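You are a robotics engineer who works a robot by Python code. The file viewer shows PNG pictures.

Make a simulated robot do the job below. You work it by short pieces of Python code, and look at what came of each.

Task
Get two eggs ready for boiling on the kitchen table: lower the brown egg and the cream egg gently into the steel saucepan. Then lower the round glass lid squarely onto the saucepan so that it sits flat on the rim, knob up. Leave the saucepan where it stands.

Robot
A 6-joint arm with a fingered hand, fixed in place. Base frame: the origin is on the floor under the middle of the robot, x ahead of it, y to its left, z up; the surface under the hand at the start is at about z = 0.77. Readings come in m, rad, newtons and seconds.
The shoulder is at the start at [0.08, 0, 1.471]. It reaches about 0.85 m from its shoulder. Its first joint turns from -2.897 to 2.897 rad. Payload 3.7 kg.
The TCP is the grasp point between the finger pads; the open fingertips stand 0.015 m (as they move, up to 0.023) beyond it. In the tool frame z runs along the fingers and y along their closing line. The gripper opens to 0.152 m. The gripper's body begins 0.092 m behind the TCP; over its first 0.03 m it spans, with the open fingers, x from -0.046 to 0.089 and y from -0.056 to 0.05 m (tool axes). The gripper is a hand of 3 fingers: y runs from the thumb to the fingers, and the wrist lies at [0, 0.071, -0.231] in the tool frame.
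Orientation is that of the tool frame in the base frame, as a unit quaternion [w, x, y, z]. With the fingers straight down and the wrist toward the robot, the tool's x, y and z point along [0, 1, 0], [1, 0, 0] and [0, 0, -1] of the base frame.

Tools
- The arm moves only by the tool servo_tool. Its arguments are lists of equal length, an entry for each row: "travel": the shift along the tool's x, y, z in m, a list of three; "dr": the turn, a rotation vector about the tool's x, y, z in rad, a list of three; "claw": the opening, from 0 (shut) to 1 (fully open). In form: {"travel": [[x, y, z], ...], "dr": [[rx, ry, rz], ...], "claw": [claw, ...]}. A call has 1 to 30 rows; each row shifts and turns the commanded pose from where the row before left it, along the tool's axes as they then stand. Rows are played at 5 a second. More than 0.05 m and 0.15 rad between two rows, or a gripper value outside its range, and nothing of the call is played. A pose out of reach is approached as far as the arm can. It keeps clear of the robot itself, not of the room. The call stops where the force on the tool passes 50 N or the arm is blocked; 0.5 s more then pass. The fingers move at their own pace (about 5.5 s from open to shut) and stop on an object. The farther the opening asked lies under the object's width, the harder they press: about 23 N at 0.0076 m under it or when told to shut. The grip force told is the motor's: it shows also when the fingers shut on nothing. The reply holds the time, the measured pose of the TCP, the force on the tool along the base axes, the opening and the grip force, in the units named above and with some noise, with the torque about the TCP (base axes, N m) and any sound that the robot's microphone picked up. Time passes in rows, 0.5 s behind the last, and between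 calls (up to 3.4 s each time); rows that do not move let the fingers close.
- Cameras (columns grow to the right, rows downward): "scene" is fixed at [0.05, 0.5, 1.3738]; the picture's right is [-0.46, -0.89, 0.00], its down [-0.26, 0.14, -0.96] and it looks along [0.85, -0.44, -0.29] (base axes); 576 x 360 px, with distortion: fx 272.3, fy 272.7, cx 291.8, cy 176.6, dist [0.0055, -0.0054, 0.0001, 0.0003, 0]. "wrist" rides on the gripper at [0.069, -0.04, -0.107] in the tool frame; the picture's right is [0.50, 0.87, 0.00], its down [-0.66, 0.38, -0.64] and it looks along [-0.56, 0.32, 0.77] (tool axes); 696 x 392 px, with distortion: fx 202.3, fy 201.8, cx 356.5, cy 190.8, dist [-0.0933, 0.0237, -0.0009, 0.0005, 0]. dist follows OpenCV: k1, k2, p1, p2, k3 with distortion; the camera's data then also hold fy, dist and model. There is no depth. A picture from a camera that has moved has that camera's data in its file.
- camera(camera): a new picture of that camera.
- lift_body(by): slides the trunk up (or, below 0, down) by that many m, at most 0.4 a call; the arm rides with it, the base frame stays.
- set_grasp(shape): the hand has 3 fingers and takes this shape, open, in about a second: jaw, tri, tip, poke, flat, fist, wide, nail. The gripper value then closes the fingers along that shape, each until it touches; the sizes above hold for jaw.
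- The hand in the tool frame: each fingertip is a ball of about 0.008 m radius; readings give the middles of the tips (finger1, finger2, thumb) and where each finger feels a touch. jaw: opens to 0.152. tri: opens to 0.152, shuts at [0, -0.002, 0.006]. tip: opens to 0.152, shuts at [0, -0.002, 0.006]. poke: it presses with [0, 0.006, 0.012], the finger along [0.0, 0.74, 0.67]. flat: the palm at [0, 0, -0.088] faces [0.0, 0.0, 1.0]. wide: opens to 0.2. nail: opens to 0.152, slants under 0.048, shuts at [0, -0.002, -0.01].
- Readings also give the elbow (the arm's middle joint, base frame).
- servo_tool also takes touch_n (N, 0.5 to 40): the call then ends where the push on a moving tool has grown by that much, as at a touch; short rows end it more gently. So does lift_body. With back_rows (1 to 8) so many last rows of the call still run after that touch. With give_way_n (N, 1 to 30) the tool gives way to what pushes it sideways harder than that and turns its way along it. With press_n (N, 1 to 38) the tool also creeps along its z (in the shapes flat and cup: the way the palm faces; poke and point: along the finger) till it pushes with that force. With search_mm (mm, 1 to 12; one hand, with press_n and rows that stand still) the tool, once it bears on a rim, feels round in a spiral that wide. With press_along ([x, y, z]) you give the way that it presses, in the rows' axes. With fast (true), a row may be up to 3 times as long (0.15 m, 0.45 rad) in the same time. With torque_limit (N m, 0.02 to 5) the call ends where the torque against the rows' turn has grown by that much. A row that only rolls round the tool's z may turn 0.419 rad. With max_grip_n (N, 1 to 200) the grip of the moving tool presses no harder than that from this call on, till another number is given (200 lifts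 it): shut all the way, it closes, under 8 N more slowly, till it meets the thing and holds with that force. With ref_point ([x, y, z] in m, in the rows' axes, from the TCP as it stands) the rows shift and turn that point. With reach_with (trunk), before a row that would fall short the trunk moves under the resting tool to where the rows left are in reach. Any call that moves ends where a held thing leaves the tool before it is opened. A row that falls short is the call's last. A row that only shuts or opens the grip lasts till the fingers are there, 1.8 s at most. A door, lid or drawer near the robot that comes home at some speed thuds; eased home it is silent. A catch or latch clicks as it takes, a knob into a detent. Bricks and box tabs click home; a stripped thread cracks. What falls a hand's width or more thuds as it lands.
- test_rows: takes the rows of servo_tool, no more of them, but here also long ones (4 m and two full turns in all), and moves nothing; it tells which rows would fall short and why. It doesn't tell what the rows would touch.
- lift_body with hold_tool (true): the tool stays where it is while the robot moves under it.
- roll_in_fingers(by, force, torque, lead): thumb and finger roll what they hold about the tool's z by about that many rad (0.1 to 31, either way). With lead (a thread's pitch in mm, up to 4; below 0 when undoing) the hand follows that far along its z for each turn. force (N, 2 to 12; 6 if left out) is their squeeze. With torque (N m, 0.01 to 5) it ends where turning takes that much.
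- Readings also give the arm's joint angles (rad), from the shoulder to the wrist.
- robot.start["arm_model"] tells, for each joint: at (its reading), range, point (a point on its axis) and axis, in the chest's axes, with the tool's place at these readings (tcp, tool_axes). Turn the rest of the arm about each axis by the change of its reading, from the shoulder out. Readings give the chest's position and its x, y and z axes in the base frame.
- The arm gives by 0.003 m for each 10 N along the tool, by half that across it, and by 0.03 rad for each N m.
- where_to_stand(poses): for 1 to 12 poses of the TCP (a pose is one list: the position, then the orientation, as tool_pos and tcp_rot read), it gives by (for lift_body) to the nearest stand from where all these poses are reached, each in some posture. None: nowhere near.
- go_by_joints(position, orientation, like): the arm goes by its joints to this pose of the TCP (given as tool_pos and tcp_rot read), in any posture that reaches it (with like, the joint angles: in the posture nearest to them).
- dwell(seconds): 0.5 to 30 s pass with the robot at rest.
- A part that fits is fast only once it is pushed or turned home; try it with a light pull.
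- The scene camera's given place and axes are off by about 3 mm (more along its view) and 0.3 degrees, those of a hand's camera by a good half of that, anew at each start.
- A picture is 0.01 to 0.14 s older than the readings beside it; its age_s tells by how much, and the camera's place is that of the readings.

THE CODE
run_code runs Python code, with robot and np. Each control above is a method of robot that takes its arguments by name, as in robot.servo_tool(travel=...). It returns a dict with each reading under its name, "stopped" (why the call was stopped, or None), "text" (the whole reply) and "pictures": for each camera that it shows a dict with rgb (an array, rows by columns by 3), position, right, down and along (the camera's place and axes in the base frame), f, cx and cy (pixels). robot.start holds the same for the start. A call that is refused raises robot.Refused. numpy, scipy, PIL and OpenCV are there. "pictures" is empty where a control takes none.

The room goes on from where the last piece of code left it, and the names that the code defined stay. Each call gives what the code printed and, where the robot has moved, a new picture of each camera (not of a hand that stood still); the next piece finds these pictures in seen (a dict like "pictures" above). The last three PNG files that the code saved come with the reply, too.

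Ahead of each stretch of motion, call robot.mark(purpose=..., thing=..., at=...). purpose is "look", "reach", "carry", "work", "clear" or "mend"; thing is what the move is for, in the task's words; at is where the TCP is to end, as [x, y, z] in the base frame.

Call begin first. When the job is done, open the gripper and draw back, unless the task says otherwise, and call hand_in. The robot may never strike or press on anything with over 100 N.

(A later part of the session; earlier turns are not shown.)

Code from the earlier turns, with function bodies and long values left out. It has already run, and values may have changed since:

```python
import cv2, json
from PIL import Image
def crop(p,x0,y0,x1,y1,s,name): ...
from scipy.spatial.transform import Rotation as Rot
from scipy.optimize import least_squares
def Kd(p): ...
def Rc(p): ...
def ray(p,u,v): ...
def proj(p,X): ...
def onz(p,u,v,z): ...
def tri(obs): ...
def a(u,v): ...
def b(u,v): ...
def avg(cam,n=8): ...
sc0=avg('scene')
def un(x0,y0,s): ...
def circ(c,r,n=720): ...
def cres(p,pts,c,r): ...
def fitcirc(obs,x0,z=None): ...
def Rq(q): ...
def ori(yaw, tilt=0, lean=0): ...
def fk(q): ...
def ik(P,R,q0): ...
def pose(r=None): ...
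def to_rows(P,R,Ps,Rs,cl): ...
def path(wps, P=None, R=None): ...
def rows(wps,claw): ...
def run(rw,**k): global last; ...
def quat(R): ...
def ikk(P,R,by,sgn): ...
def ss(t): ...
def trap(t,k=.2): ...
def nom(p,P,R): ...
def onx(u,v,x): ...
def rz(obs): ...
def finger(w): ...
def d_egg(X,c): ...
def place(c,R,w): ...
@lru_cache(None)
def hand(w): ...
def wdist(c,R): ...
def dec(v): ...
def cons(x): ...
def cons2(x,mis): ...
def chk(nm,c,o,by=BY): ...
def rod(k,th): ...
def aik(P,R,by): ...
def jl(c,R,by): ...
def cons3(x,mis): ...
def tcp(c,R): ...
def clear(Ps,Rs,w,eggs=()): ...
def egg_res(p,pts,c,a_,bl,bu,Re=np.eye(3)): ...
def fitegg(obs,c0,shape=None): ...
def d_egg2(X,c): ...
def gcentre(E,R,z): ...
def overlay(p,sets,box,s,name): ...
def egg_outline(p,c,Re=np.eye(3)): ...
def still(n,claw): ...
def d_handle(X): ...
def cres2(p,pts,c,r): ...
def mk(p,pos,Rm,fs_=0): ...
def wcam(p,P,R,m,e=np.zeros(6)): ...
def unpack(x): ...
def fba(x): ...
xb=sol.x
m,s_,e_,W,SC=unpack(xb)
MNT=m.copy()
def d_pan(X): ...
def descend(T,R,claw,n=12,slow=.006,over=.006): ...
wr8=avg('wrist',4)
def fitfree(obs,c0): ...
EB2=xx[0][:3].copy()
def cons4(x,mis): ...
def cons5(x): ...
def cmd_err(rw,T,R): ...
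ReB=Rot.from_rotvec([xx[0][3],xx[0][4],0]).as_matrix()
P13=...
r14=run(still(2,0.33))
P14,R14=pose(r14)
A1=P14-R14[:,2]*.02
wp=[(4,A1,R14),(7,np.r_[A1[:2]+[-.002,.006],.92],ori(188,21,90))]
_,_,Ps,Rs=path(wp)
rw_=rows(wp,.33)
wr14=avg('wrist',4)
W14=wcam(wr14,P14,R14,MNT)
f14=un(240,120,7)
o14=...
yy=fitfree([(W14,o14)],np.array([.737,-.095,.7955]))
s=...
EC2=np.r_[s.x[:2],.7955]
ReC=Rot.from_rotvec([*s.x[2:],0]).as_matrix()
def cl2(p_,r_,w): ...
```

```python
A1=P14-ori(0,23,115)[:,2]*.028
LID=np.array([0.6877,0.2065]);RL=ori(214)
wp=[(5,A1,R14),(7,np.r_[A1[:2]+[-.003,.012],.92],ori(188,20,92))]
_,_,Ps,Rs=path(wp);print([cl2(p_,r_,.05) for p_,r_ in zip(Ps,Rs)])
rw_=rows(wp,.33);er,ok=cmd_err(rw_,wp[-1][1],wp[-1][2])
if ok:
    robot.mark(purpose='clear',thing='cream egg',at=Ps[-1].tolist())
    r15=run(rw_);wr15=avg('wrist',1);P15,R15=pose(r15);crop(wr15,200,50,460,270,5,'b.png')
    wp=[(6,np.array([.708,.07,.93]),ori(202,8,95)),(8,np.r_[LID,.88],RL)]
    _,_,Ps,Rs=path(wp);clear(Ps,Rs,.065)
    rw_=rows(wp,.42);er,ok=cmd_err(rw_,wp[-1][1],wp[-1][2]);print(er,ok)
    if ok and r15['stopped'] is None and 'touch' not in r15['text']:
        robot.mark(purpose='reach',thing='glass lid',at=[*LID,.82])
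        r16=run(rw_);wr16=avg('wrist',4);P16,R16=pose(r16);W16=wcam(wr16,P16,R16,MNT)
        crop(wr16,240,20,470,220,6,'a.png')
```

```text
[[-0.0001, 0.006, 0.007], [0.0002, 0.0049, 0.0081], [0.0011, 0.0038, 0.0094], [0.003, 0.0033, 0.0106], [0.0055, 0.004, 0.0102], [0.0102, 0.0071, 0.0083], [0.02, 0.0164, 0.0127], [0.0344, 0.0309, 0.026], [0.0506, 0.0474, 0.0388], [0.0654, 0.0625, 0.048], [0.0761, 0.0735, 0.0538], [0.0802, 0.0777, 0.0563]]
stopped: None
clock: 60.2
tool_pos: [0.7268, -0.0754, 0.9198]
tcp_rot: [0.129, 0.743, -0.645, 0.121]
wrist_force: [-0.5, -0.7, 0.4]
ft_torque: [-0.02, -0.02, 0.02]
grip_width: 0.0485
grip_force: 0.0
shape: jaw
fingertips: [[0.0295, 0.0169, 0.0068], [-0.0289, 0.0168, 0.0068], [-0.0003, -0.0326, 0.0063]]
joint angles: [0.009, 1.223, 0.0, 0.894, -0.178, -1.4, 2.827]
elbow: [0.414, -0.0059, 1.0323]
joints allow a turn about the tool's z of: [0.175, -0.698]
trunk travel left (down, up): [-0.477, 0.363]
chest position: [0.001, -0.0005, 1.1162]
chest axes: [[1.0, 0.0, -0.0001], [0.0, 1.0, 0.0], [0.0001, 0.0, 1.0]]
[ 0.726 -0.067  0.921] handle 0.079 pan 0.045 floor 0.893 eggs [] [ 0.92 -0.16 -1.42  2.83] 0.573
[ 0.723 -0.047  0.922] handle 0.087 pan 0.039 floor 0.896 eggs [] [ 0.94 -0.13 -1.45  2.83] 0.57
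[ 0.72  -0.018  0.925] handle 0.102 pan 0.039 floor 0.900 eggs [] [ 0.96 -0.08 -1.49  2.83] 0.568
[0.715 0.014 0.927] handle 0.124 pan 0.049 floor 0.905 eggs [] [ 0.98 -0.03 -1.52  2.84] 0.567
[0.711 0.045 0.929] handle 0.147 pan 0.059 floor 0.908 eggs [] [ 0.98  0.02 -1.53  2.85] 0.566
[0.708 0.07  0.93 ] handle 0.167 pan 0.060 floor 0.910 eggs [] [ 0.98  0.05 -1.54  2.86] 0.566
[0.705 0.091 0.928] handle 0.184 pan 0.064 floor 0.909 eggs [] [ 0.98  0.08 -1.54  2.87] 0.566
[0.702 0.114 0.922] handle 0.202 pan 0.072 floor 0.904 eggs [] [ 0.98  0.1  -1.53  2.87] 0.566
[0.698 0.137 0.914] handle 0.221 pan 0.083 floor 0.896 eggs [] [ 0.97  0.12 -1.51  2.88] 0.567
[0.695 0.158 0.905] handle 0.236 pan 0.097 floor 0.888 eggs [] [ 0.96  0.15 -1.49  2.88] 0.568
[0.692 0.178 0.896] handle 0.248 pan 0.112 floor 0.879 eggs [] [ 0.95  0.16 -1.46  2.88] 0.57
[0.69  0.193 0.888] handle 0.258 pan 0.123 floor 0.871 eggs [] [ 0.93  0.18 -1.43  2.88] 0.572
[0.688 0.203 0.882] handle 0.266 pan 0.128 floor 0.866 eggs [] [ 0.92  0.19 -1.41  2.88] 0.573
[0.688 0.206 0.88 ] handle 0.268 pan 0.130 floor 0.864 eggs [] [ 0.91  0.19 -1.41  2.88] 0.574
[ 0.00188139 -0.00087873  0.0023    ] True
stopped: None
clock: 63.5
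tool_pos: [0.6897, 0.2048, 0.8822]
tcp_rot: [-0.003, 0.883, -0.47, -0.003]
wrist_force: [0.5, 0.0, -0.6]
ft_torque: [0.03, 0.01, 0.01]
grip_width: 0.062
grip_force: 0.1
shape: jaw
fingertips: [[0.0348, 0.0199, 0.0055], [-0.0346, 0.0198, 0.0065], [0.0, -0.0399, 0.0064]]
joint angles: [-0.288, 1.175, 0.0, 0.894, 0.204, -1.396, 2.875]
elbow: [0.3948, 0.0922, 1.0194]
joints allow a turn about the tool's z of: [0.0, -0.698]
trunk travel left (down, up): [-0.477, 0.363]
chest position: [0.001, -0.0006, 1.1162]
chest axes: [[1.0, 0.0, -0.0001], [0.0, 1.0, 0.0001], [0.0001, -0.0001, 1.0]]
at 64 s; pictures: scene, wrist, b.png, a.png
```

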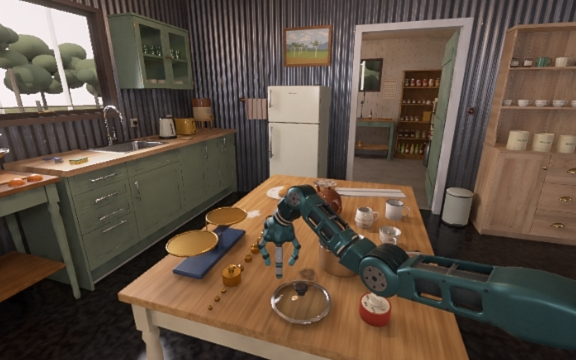

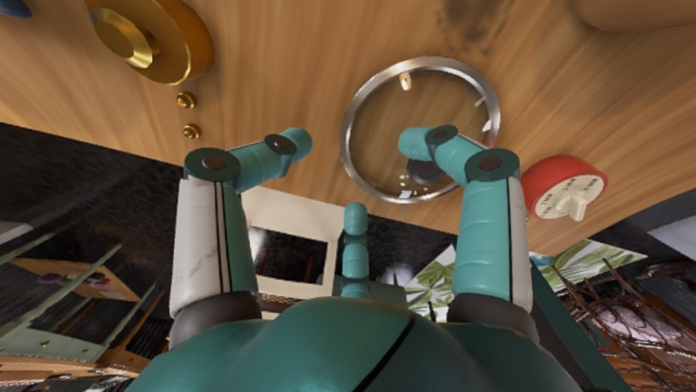

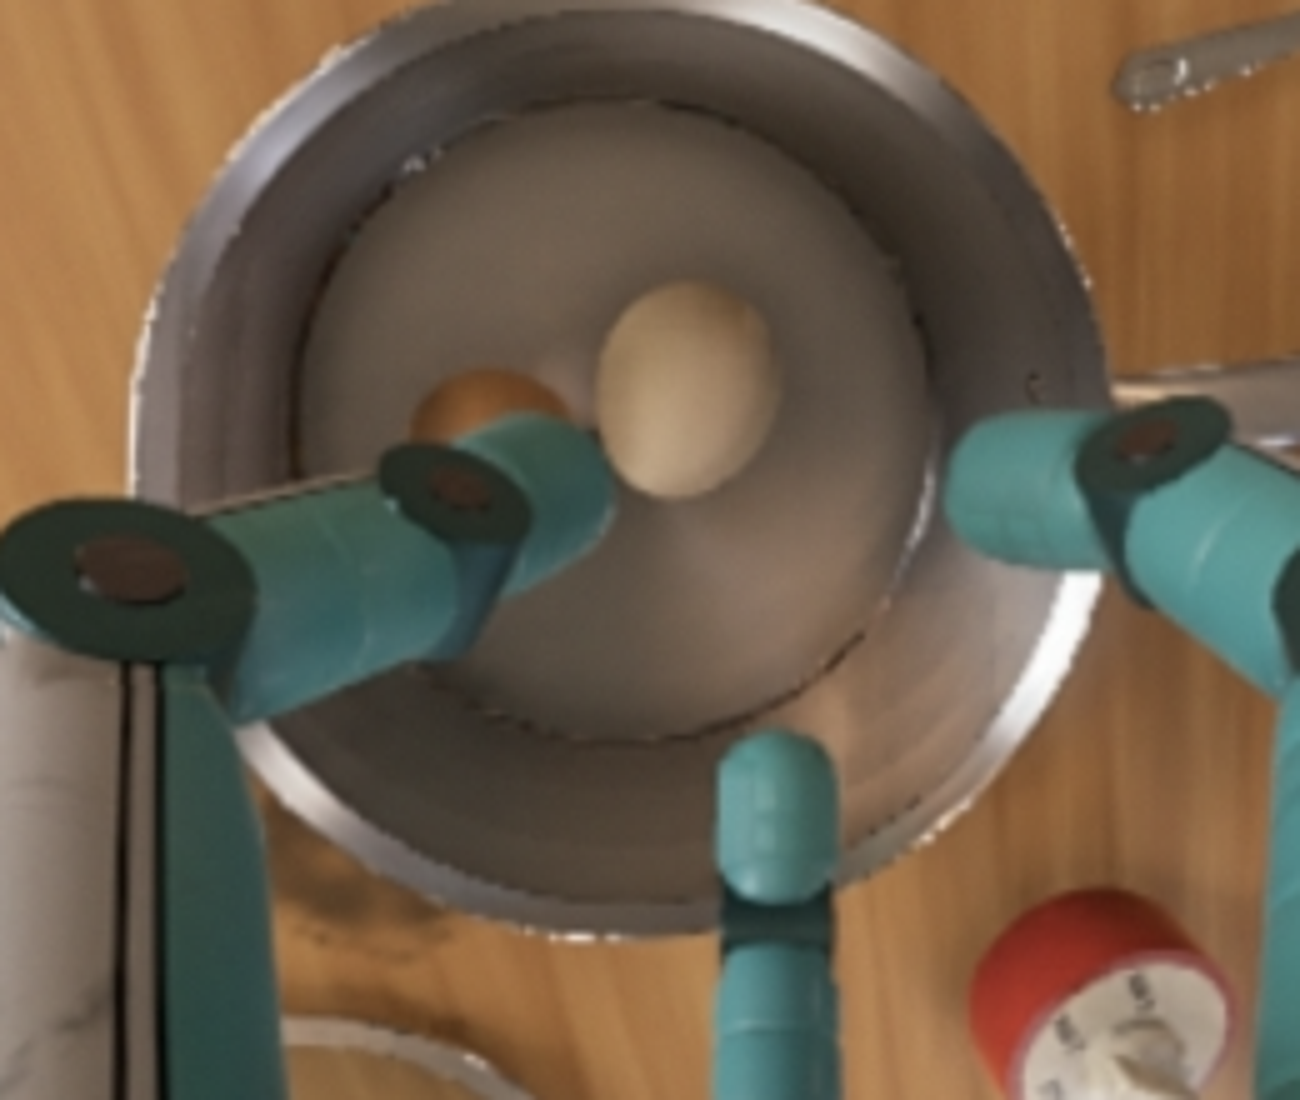

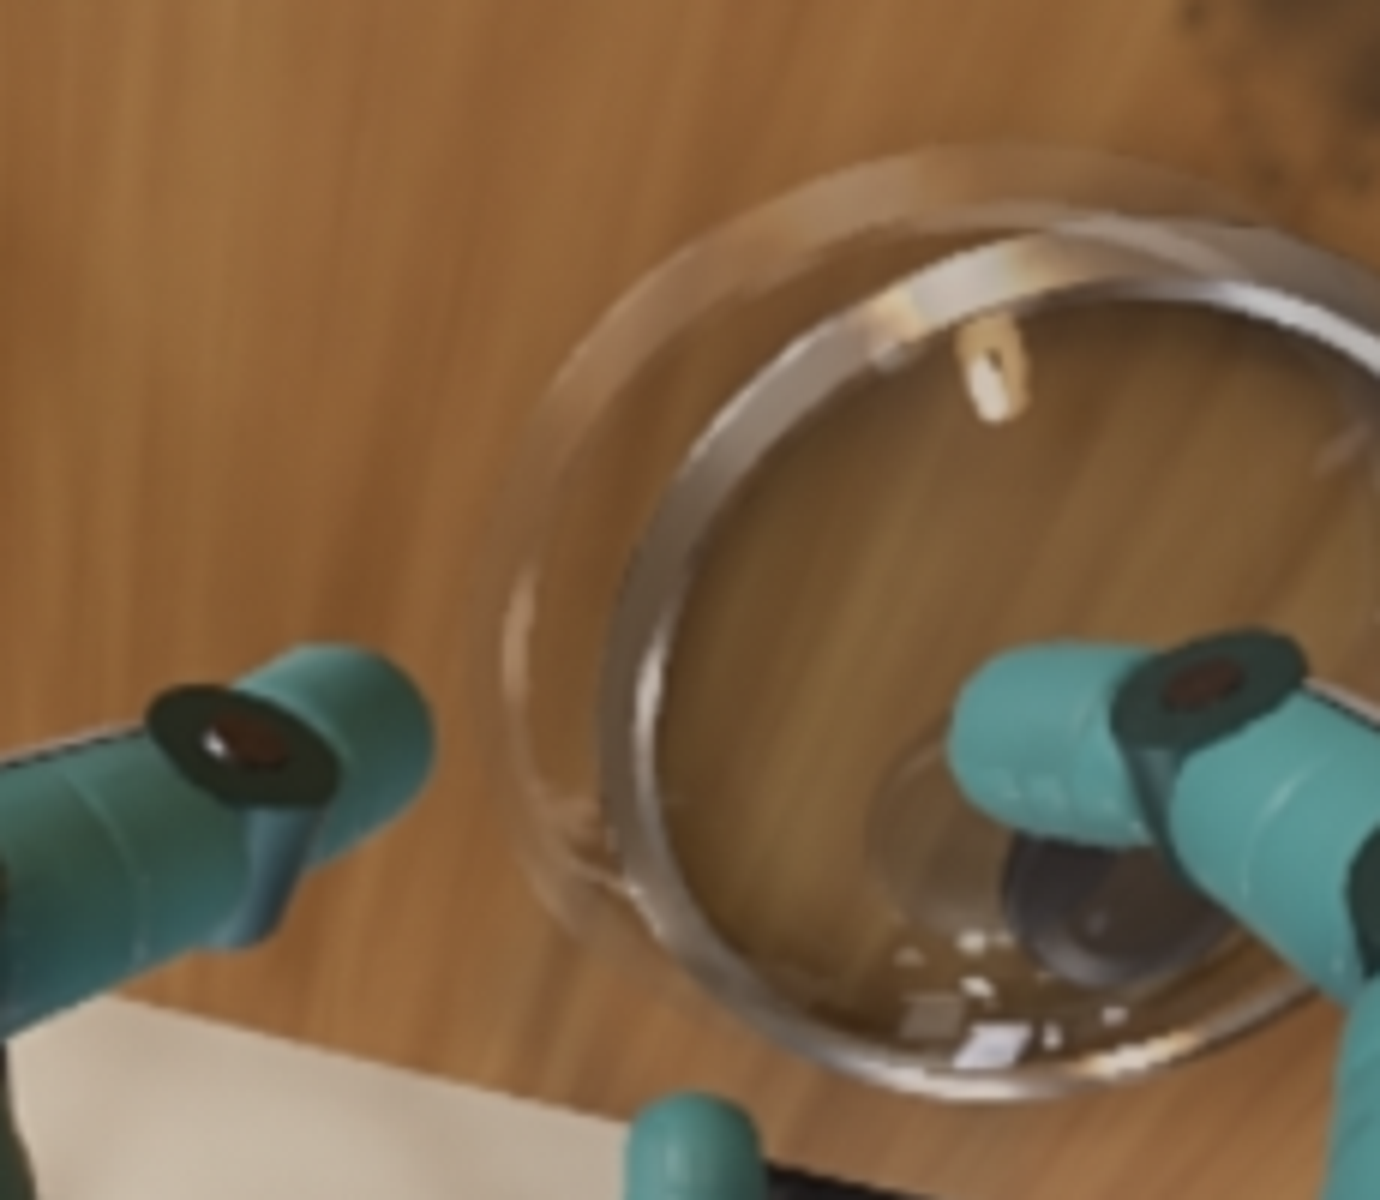

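```python
ps=[robot.camera(camera='wrist')['pictures']['wrist'] for _ in range(4)]
ref=np.asarray(seen['wrist']['rgb'],float)
print([np.abs(cv2.GaussianBlur(np.asarray(p['rgb'],float)-ref,(5,5),0))[50:210,335:505].max().round(1) for p in ps])
wr16=avg('wrist',4);sc16=avg('scene',4);W16=wcam(wr16,P16,R16,MNT);SC16=dict(SC,rgb=sc16['rgb'])
crop(wr16,325,40,525,220,7,'a.png')
crop(sc16,260,270,340,330,16,'b.png')
Image.fromarray(np.vstack([sc0['rgb'][170:340,150:460],sc16['rgb'][170:340,150:460]]).astype(np.uint8)).resize((310*4,340*4),Image.BICUBIC).save('c.png')
```

```text
[np.float64(1.9), np.float64(6.3), np.float64(8.4), np.float64(2.0)]
at 64 s; pictures: a.png, b.png, c.png
```

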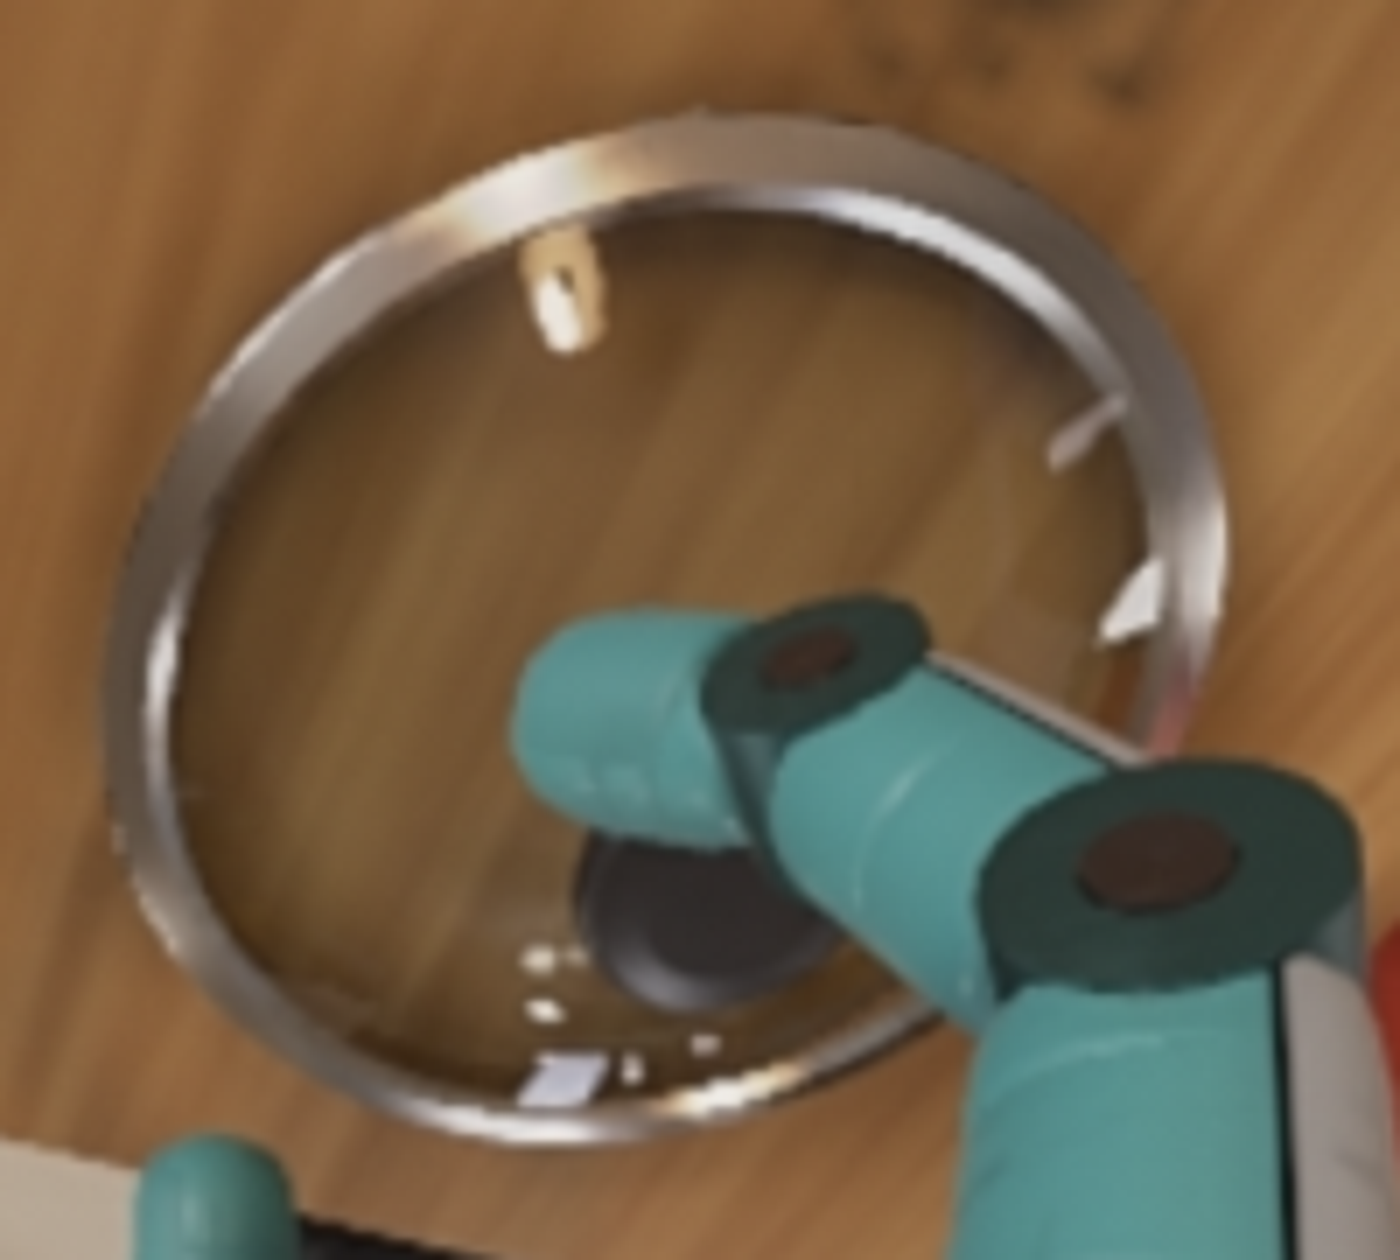

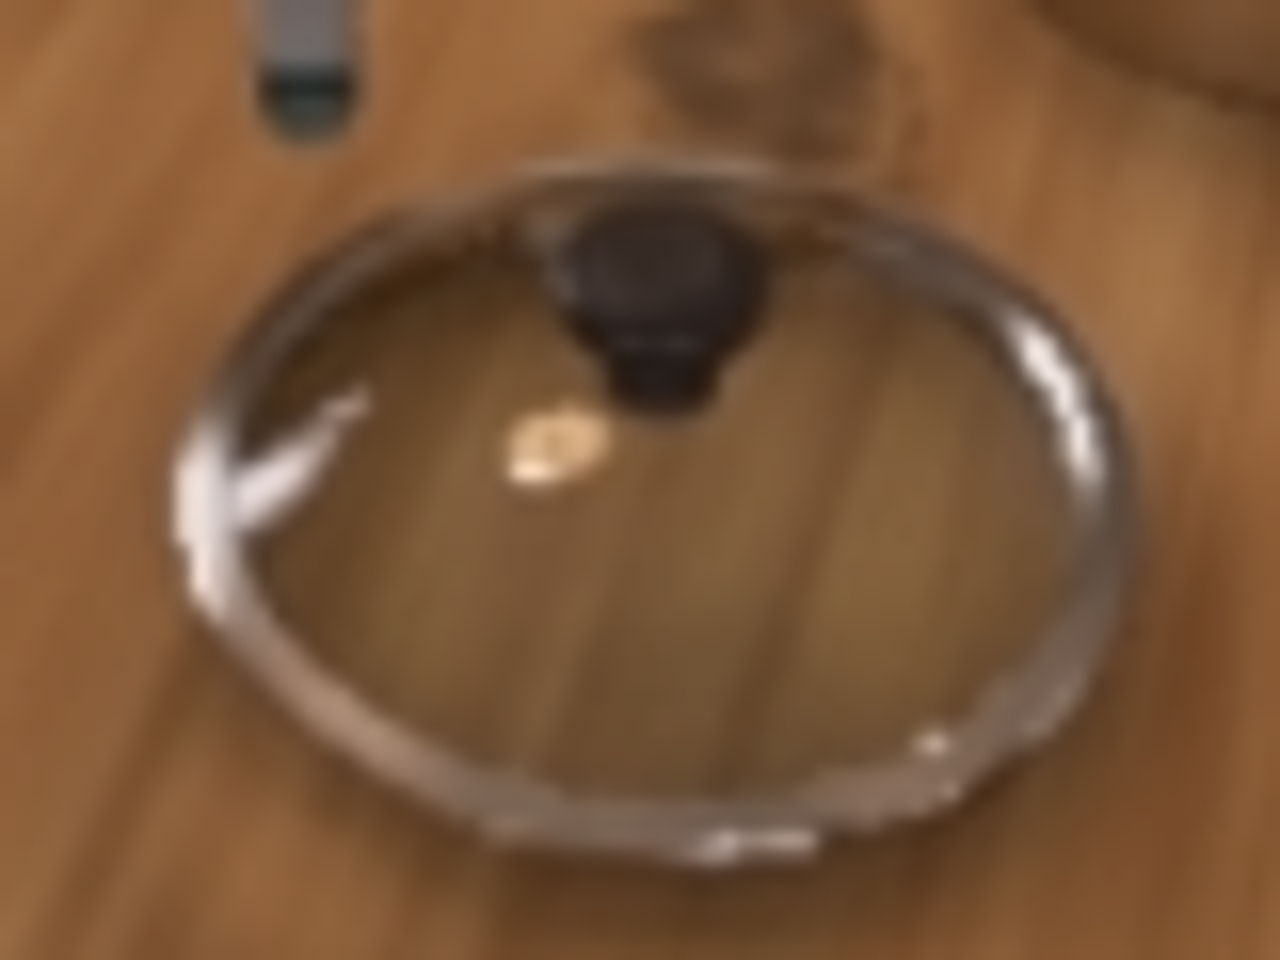

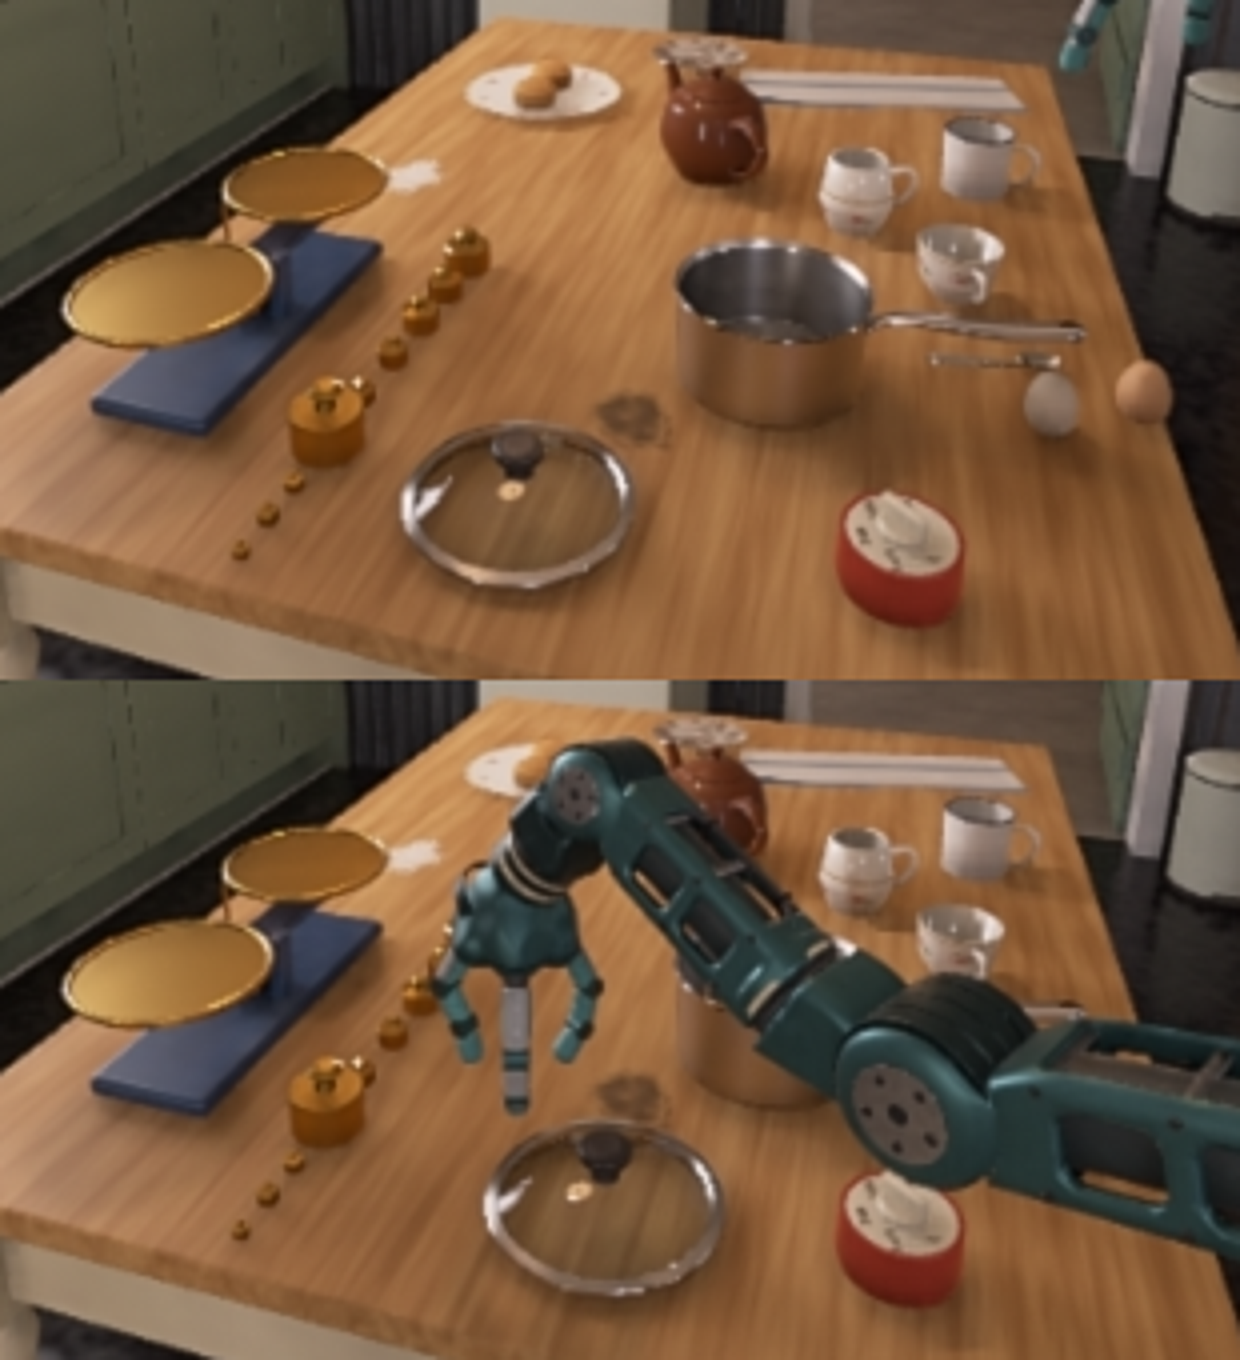

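```python
f16=un(325,40,7);g16=un(260,270,16)
lw=[f16(*q) for q in[(100,700),(135,520),(230,360),(380,225),(560,140),(760,112),(950,150),(1100,250),(1195,400),(1230,550),(1205,700),(940,1025),(780,1105),(580,1147),(400,1120),(230,1015),(130,880)]]
ls16=[g16(*q) for q in[(172,500),(205,395),(300,275),(440,195),(660,153),(880,200),(1040,290),(1130,440),(1135,590),(1070,715),(950,800),(720,862),(490,835),(310,735),(200,610)]]
s=least_squares(lambda x:np.r_[cres2(W16,lw,x[:3],x[3]),cres2(SC16,ls16,x[:3],x[3])],[.64,.16,.78,.09],x_scale=.01);print(s.x,np.std(s.fun));LX=s.x.copy()
for z in(.82,.824,.828):print(z,onz(SC16,*g16(658,265),z))
kw=[f16(*q) for q in[(592,835),(575,900),(600,975),(680,1012),(770,990),(835,940)]]
s=least_squares(lambda x:cres2(W16,kw,np.r_[LX[:2],x[0]],x[1]),[.82,.02],x_scale=.01);print('knob rim z,r',s.x,np.std(s.fun))
LID=LX[:2].copy();RL=ori(211)
wp=[(7,np.r_[LID,.857],RL)]
_,_,Ps,Rs=path(wp);clear(Ps,Rs,.062)
rw_=rows(wp,.42);er,ok=cmd_err(rw_,wp[-1][1],RL);print(er,ok)
if ok and np.linalg.norm(LID-[.64,.16])<.03:
    robot.mark(purpose='reach',thing='glass lid',at=[*LID,.82])
    r17=run(rw_);wr17=avg('wrist',4);P17,R17=pose(r17);W17=wcam(wr17,P17,R17,MNT)
    overlay(W17,[proj(W17,circ(LX[:3],LX[3],120)),proj(W17,circ(np.r_[LID,s.x[0]],s.x[1],40))],(235,0,475,220),6,'a.png')
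    crop(wr17,320,105,390,190,14,'b.png')
```

```text
[0.63182089 0.15561162 0.78158723 0.08956752] 0.9861702516869528
0.82 [0.64282269 0.1564278  0.82      ]
0.824 [0.63852646 0.1589033  0.824     ]
0.828 [0.63423022 0.16137881 0.828     ]
knob rim z,r [0.82453056 0.02031886] 0.5104465376704398
[0.686 0.202 0.881] handle 0.264 pan 0.127 floor 0.864 eggs [] [ 0.93  0.2  -1.42  2.88] 0.571
[0.678 0.195 0.877] handle 0.256 pan 0.121 floor 0.861 eggs [] [ 1.03  0.2  -1.47  2.89] 0.561
[0.667 0.185 0.872] handle 0.245 pan 0.114 floor 0.856 eggs [] [ 1.14  0.2  -1.52  2.9 ] 0.547
[0.655 0.175 0.867] handle 0.234 pan 0.107 floor 0.851 eggs [] [ 1.25  0.2  -1.57  2.91] 0.533
[0.643 0.165 0.862] handle 0.224 pan 0.101 floor 0.846 eggs [] [ 1.33  0.19 -1.61  2.92] 0.519
[0.635 0.158 0.858] handle 0.217 pan 0.098 floor 0.842 eggs [] [ 1.4   0.19 -1.64  2.92] 0.51
[0.632 0.156 0.857] handle 0.215 pan 0.097 floor 0.841 eggs [] [ 1.42  0.19 -1.65  2.92] 0.506
[ 0.00008763  0.00074453 -0.00053333] True
stopped: None
clock: 65.4
tool_pos: [0.632, 0.157, 0.8567]
tcp_rot: [-0.001, 0.87, -0.492, 0.004]
wrist_force: [-0.2, -1.0, -0.6]
ft_torque: [0.01, 0.01, -0.01]
grip_width: 0.062
grip_force: 0.0
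shape: jaw
fingertips: [[0.0348, 0.0199, 0.0055], [-0.0346, 0.0198, 0.0065], [0.0, -0.0399, 0.0064]]
joint angles: [-0.241, 0.906, 0.0, 1.422, 0.188, -1.644, 2.92]
elbow: [0.3601, 0.0677, 0.9346]
joints allow a turn about the tool's z of: [0.0, -1.396]
trunk travel left (down, up): [-0.477, 0.363]
chest position: [0.0009, -0.0005, 1.1162]
chest axes: [[1.0, 0.0, 0.0], [0.0, 1.0, 0.0], [0.0, 0.0, 1.0]]
at 65 s; pictures: scene, wrist, a.png, b.png
```

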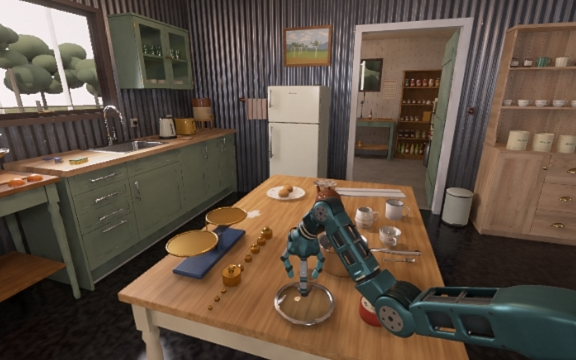

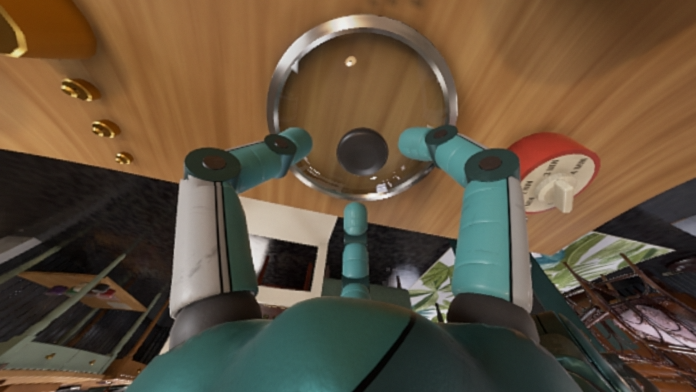

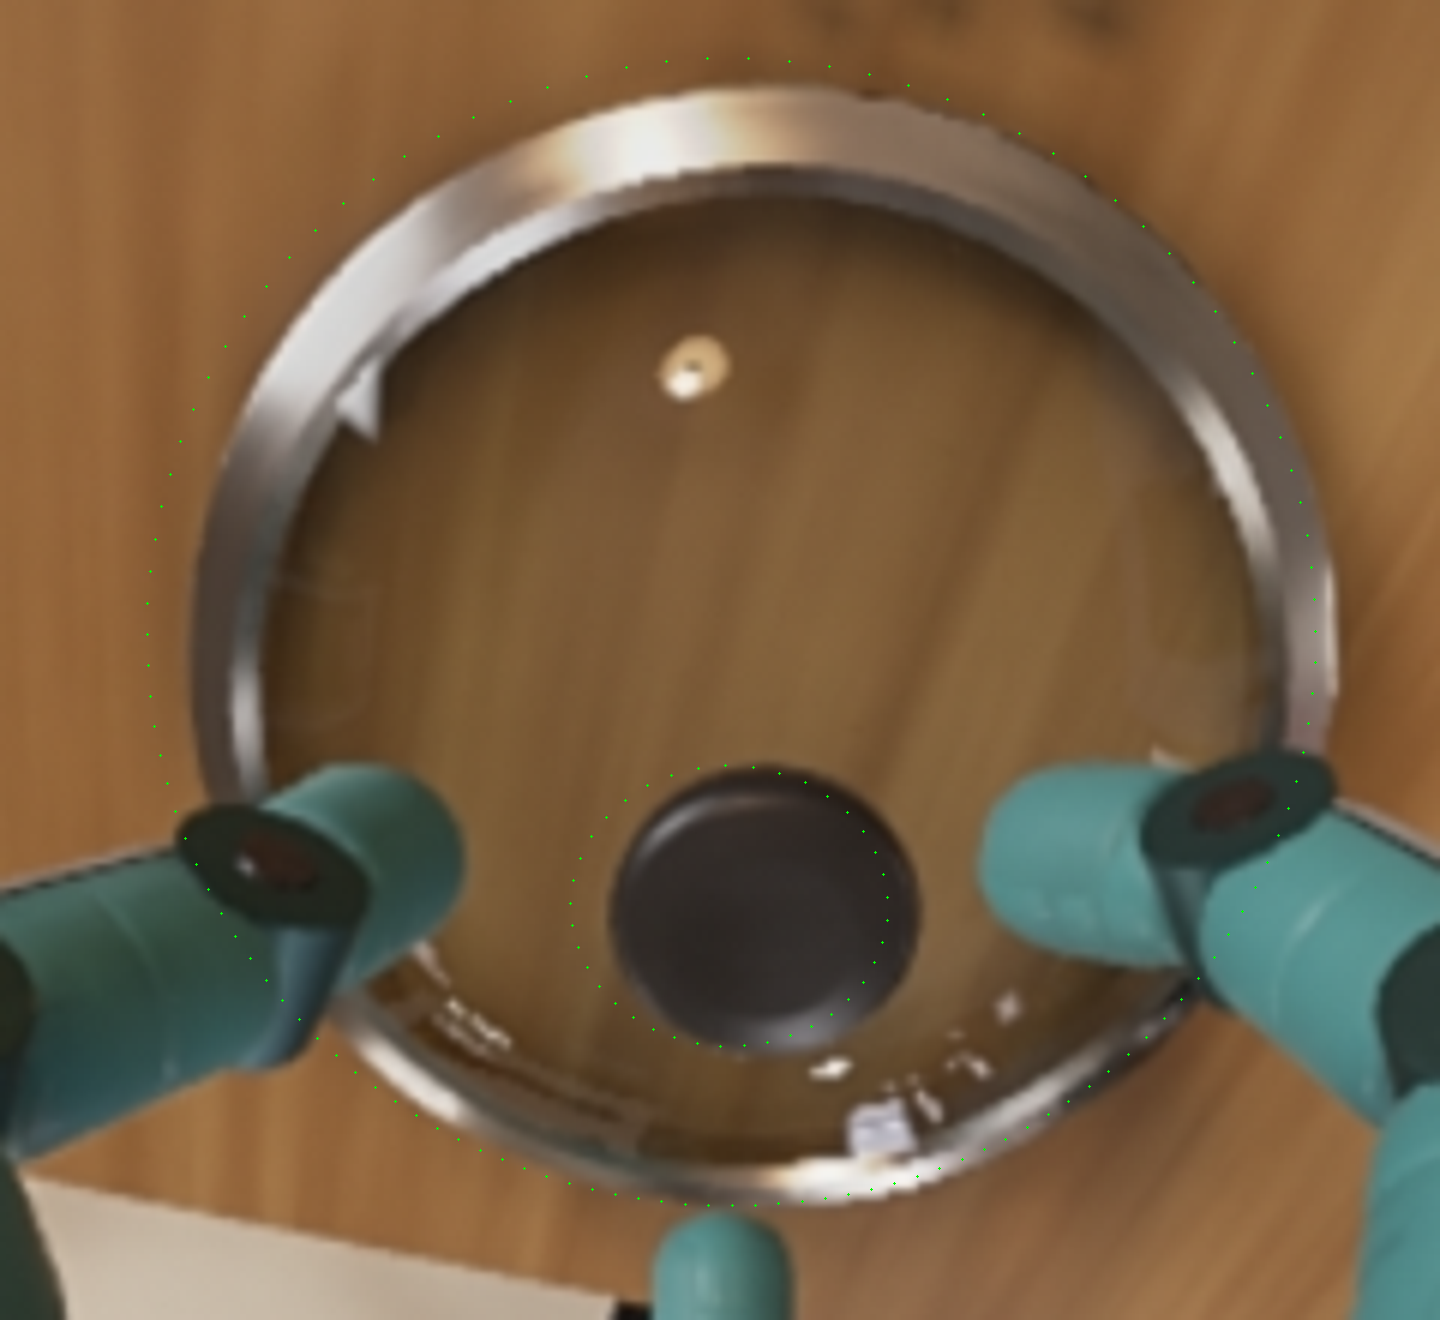

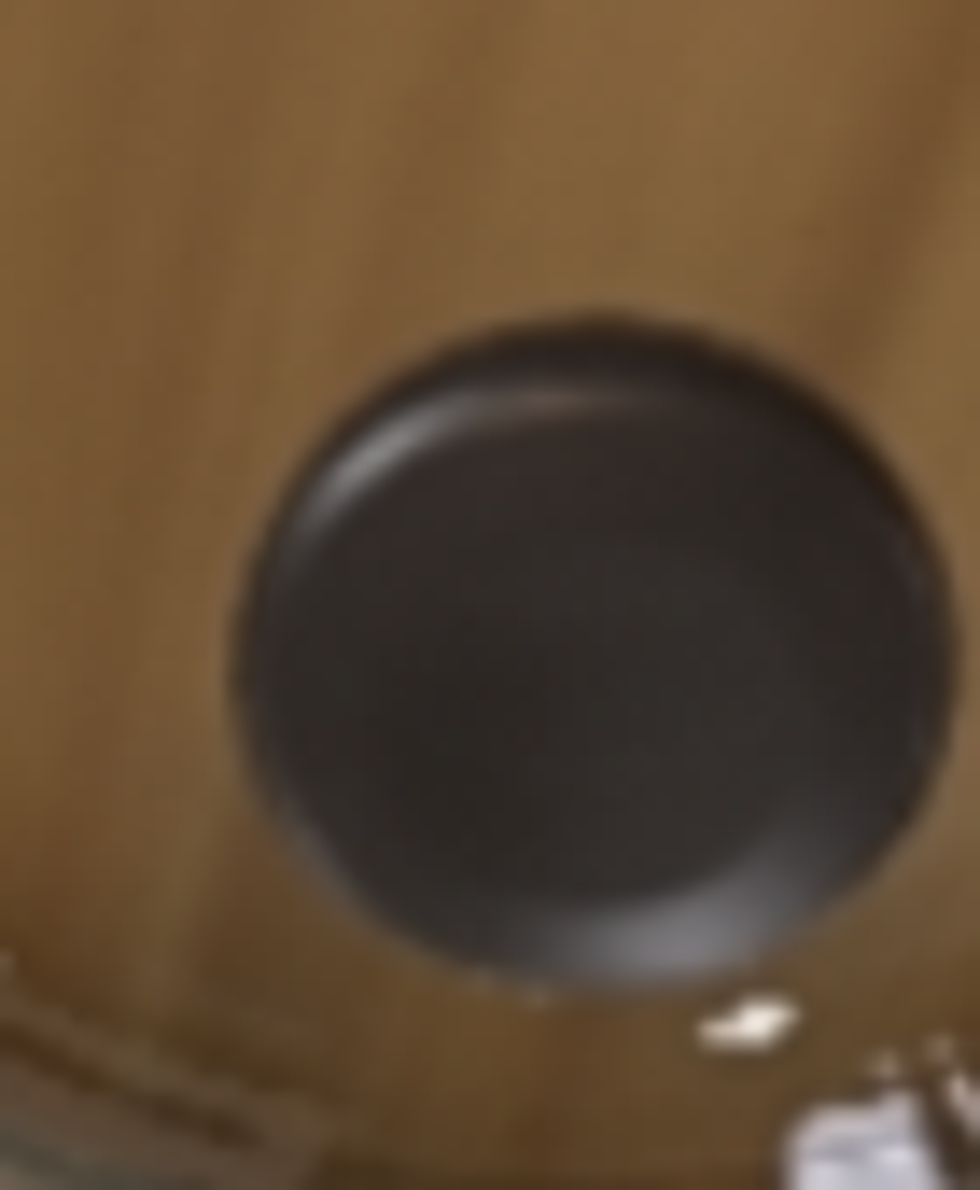

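```python
wr17b=avg('wrist',4);sc17=avg('scene',4);SC17=dict(SC,rgb=sc17['rgb'])
print('change since',np.abs(cv2.GaussianBlur(wr17b['rgb']-wr17['rgb'],(5,5),0))[10:200,260:460].max())
f17=un(235,0,6);k17=un(320,105,14)
lw17=[f17(*q) for q in[(200,790),(188,640),(222,470),(310,305),(450,175),(600,108),(780,85),(960,112),(1110,195),(1230,330),(1310,490),(1338,650),(1180,1030),(1040,1130),(900,1195),(780,1207),(620,1185),(450,1120),(340,1030)]]
li17=[f17(*q) for q in[(265,750),(275,560),(400,350),(560,238),(770,195),(960,232),(1130,360),(1235,540),(1258,680)]]
kw17=[k17(*q) for q in[(230,670),(280,500),(400,370),(590,313),(770,360),(900,490),(960,660),(915,820),(800,935),(620,997),(440,970),(300,850)]]
for z in(.775,.778,.781):
    s=least_squares(lambda x:cres2(W17,lw17,np.r_[x[:2],z],x[2]),[.63,.15,.09],x_scale=.01)
    s2=least_squares(lambda x:cres2(W17,kw17,np.r_[s.x[:2],x[0]],x[1]),[.82,.02],x_scale=.01)
    s3=least_squares(lambda x:cres2(W17,li17,np.r_[s.x[:2],x[0]],x[1]),[.77,.08],x_scale=.01)
    s4=least_squares(lambda x:cres2(W16,lw,np.r_[x[:2],z],x[2]),[.63,.15,.09],x_scale=.01)
    s5=least_squares(lambda x:cres2(SC16,ls16,np.r_[x[:2],z],x[2]),[.63,.15,.09],x_scale=.01)
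    print(z,s.x.round(4),np.std(s.fun).round(2),'knob',s2.x.round(4),np.std(s2.fun).round(2),'skirt',s3.x.round(4),'before',s4.x.round(4),s5.x.round(4))
crop(sc17,260,270,340,330,16,'b.png')
crop(wr8,250,170,330,235,16,'c.png')
```

```text
change since 1.1796875
0.775 [0.6259 0.1535 0.0916] 0.59 knob [0.8187 0.0214] 0.67 skirt [0.7736 0.0802] before [0.6276 0.1546 0.0923] [0.6403 0.1567 0.0915]
0.778 [0.627  0.1529 0.0902] 0.59 knob [0.821  0.0211] 0.67 skirt [0.7766 0.079 ] before [0.6295 0.1548 0.091 ] [0.6373 0.1584 0.0911]
0.781 [0.6282 0.1524 0.0887] 0.59 knob [0.8233 0.0207] 0.67 skirt [0.7797 0.0777] before [0.6313 0.155  0.0897] [0.6343 0.1602 0.0906]
at 65 s; pictures: b.png, c.png
```

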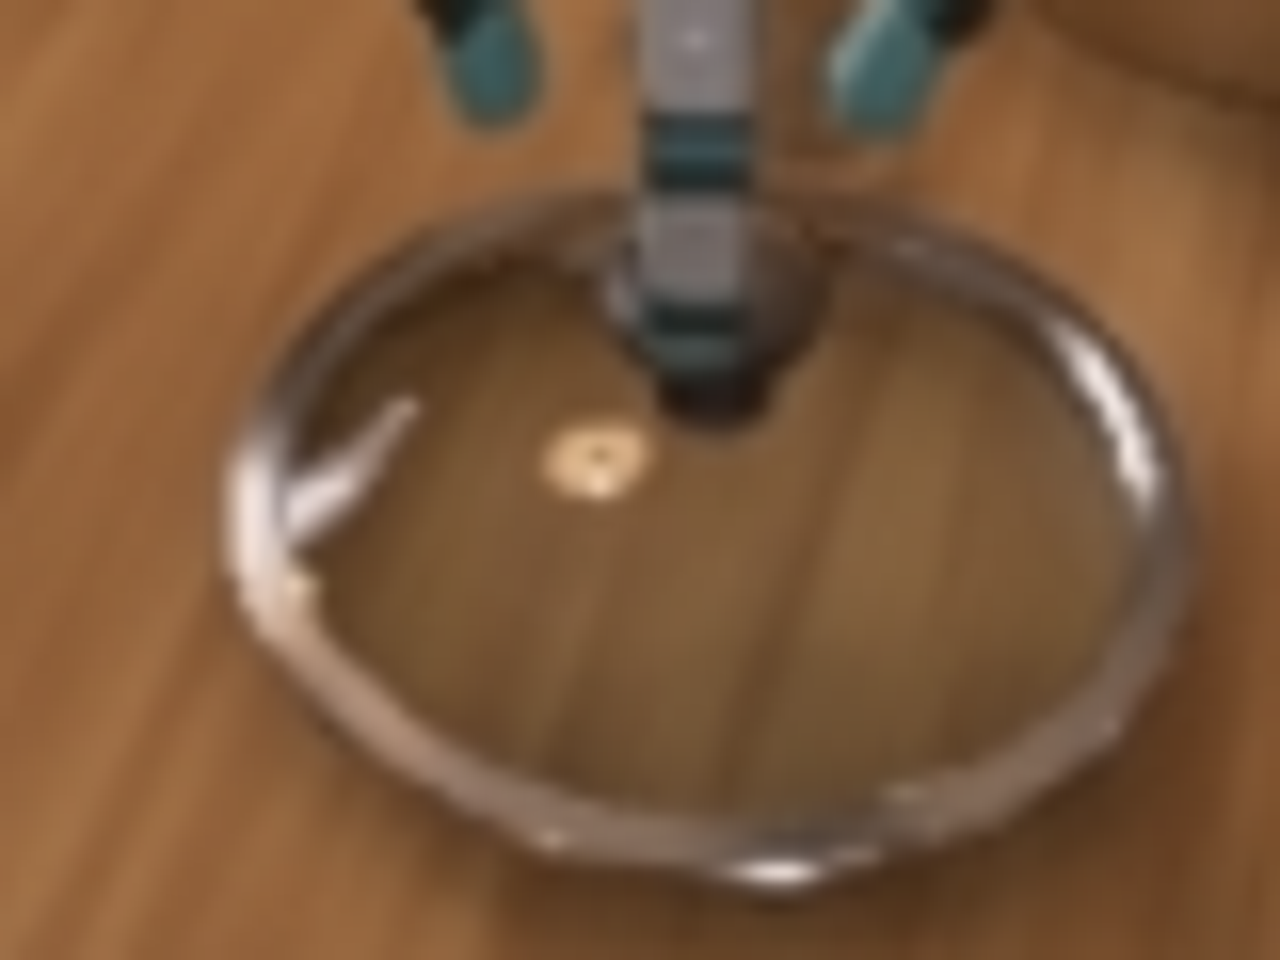

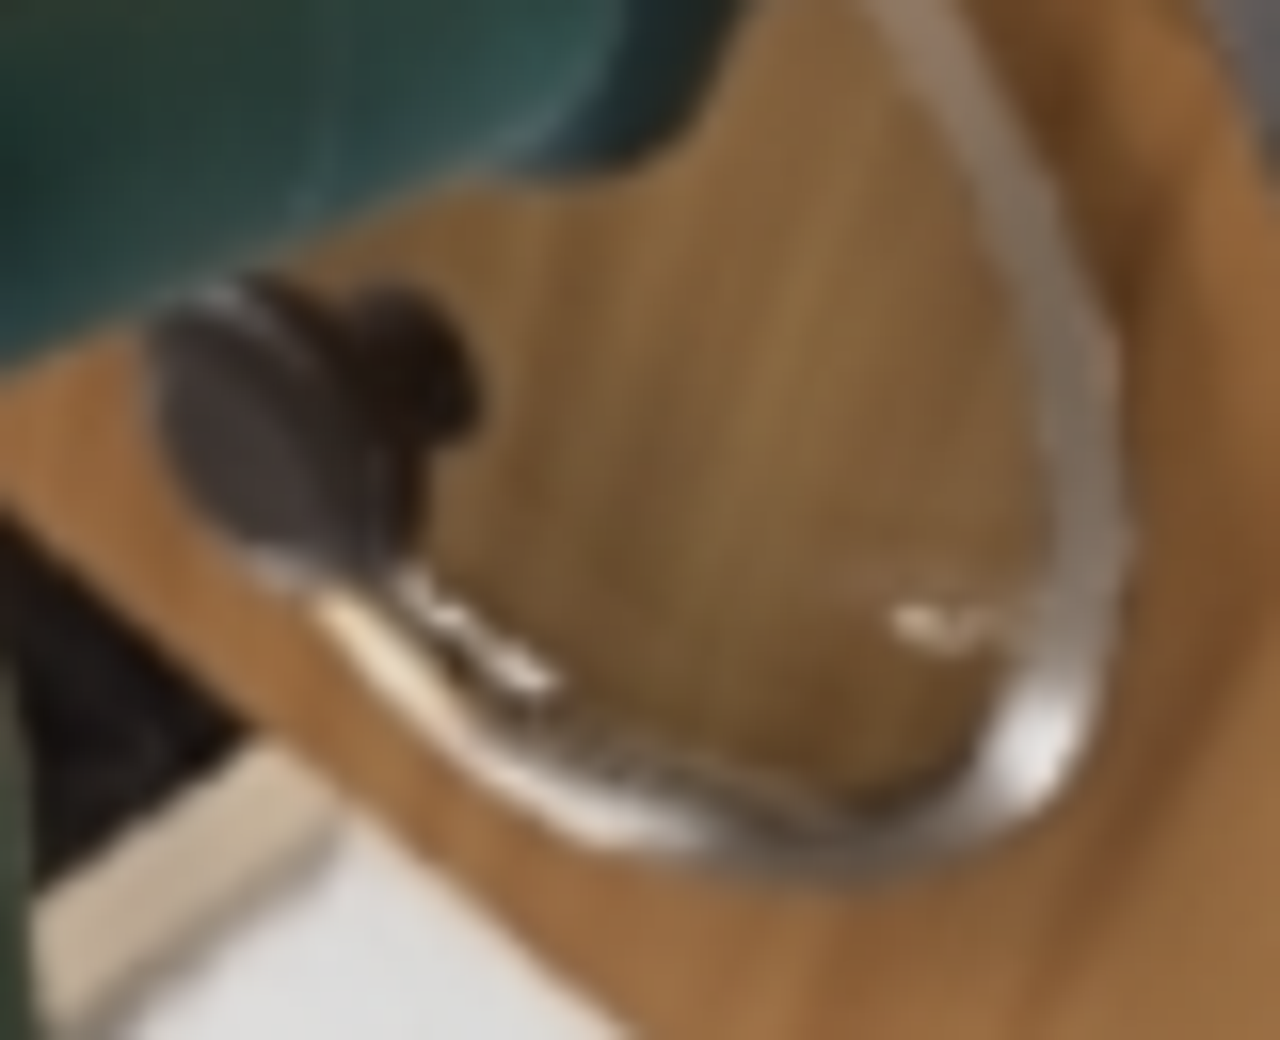

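```python
ls17=[g16(*q) for q in[(224,510),(255,410),(350,290),(490,208),(930,212),(1090,300),(1185,460),(1192,600),(1125,730),(1010,812),(780,886),(540,855),(360,755),(250,630)]]
s5=least_squares(lambda x:cres2(SC17,ls17,np.r_[x[:2],.778],x[2]),[.63,.15,.09],x_scale=.01);print(s5.x)
LID=np.array([0.6273,0.1529])
TL=np.r_[LID,.8188]
if np.linalg.norm(s5.x[:2]-LID)<.004:
    wp=[(3,np.r_[LID,.843],RL),(5,TL,RL)];cl=[.42]*4+[.40,.38,.37,.36]
    er,ok=cmd_err(rows(wp,cl),TL,RL);print(er,ok)
    wp=[(3,np.r_[LID,.843]-er*.5,RL),(5,TL-er*.5,RL)]
    robot.mark(purpose='reach',thing='glass lid',at=TL.tolist())
    r18=run(rows(wp,cl),touch_n=3);wr18=avg('wrist',4);P18,R18=pose(r18);W18=wcam(wr18,P18,R18,MNT)
    overlay(W18,[proj(W18,circ([*LID,.778],.0902,120)),proj(W18,circ(np.r_[LID,.821],.021,40))],(215,0,495,250),5,'a.png')
```

```text
[0.62897252 0.1521313  0.0909065 ]
[-0.00039148 -0.00087719 -0.        ] True
stopped: None
clock: 67.6
tool_pos: [0.6259, 0.1522, 0.8185]
tcp_rot: [-0.001, 0.87, -0.493, -0.002]
wrist_force: [-1.1, 0.8, 1.0]
ft_torque: [0.0, 0.02, -0.02]
grip_width: 0.0538
grip_force: 0.1
shape: jaw
fingertips: [[0.031, 0.0181, 0.0061], [-0.0305, 0.0185, 0.006], [-0.0001, -0.0371, 0.006]]
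joint angles: [-0.234, 0.827, 0.0, 1.429, 0.197, -1.583, 2.906]
elbow: [0.3469, 0.0643, 0.9087]
joints allow a turn about the tool's z of: [0.0, -1.745]
trunk travel left (down, up): [-0.477, 0.363]
chest position: [0.001, -0.0005, 1.1162]
chest axes: [[1.0, 0.0, -0.0001], [0.0, 1.0, 0.0], [0.0001, 0.0, 1.0]]
at 68 s; pictures: scene, wrist, a.png
```

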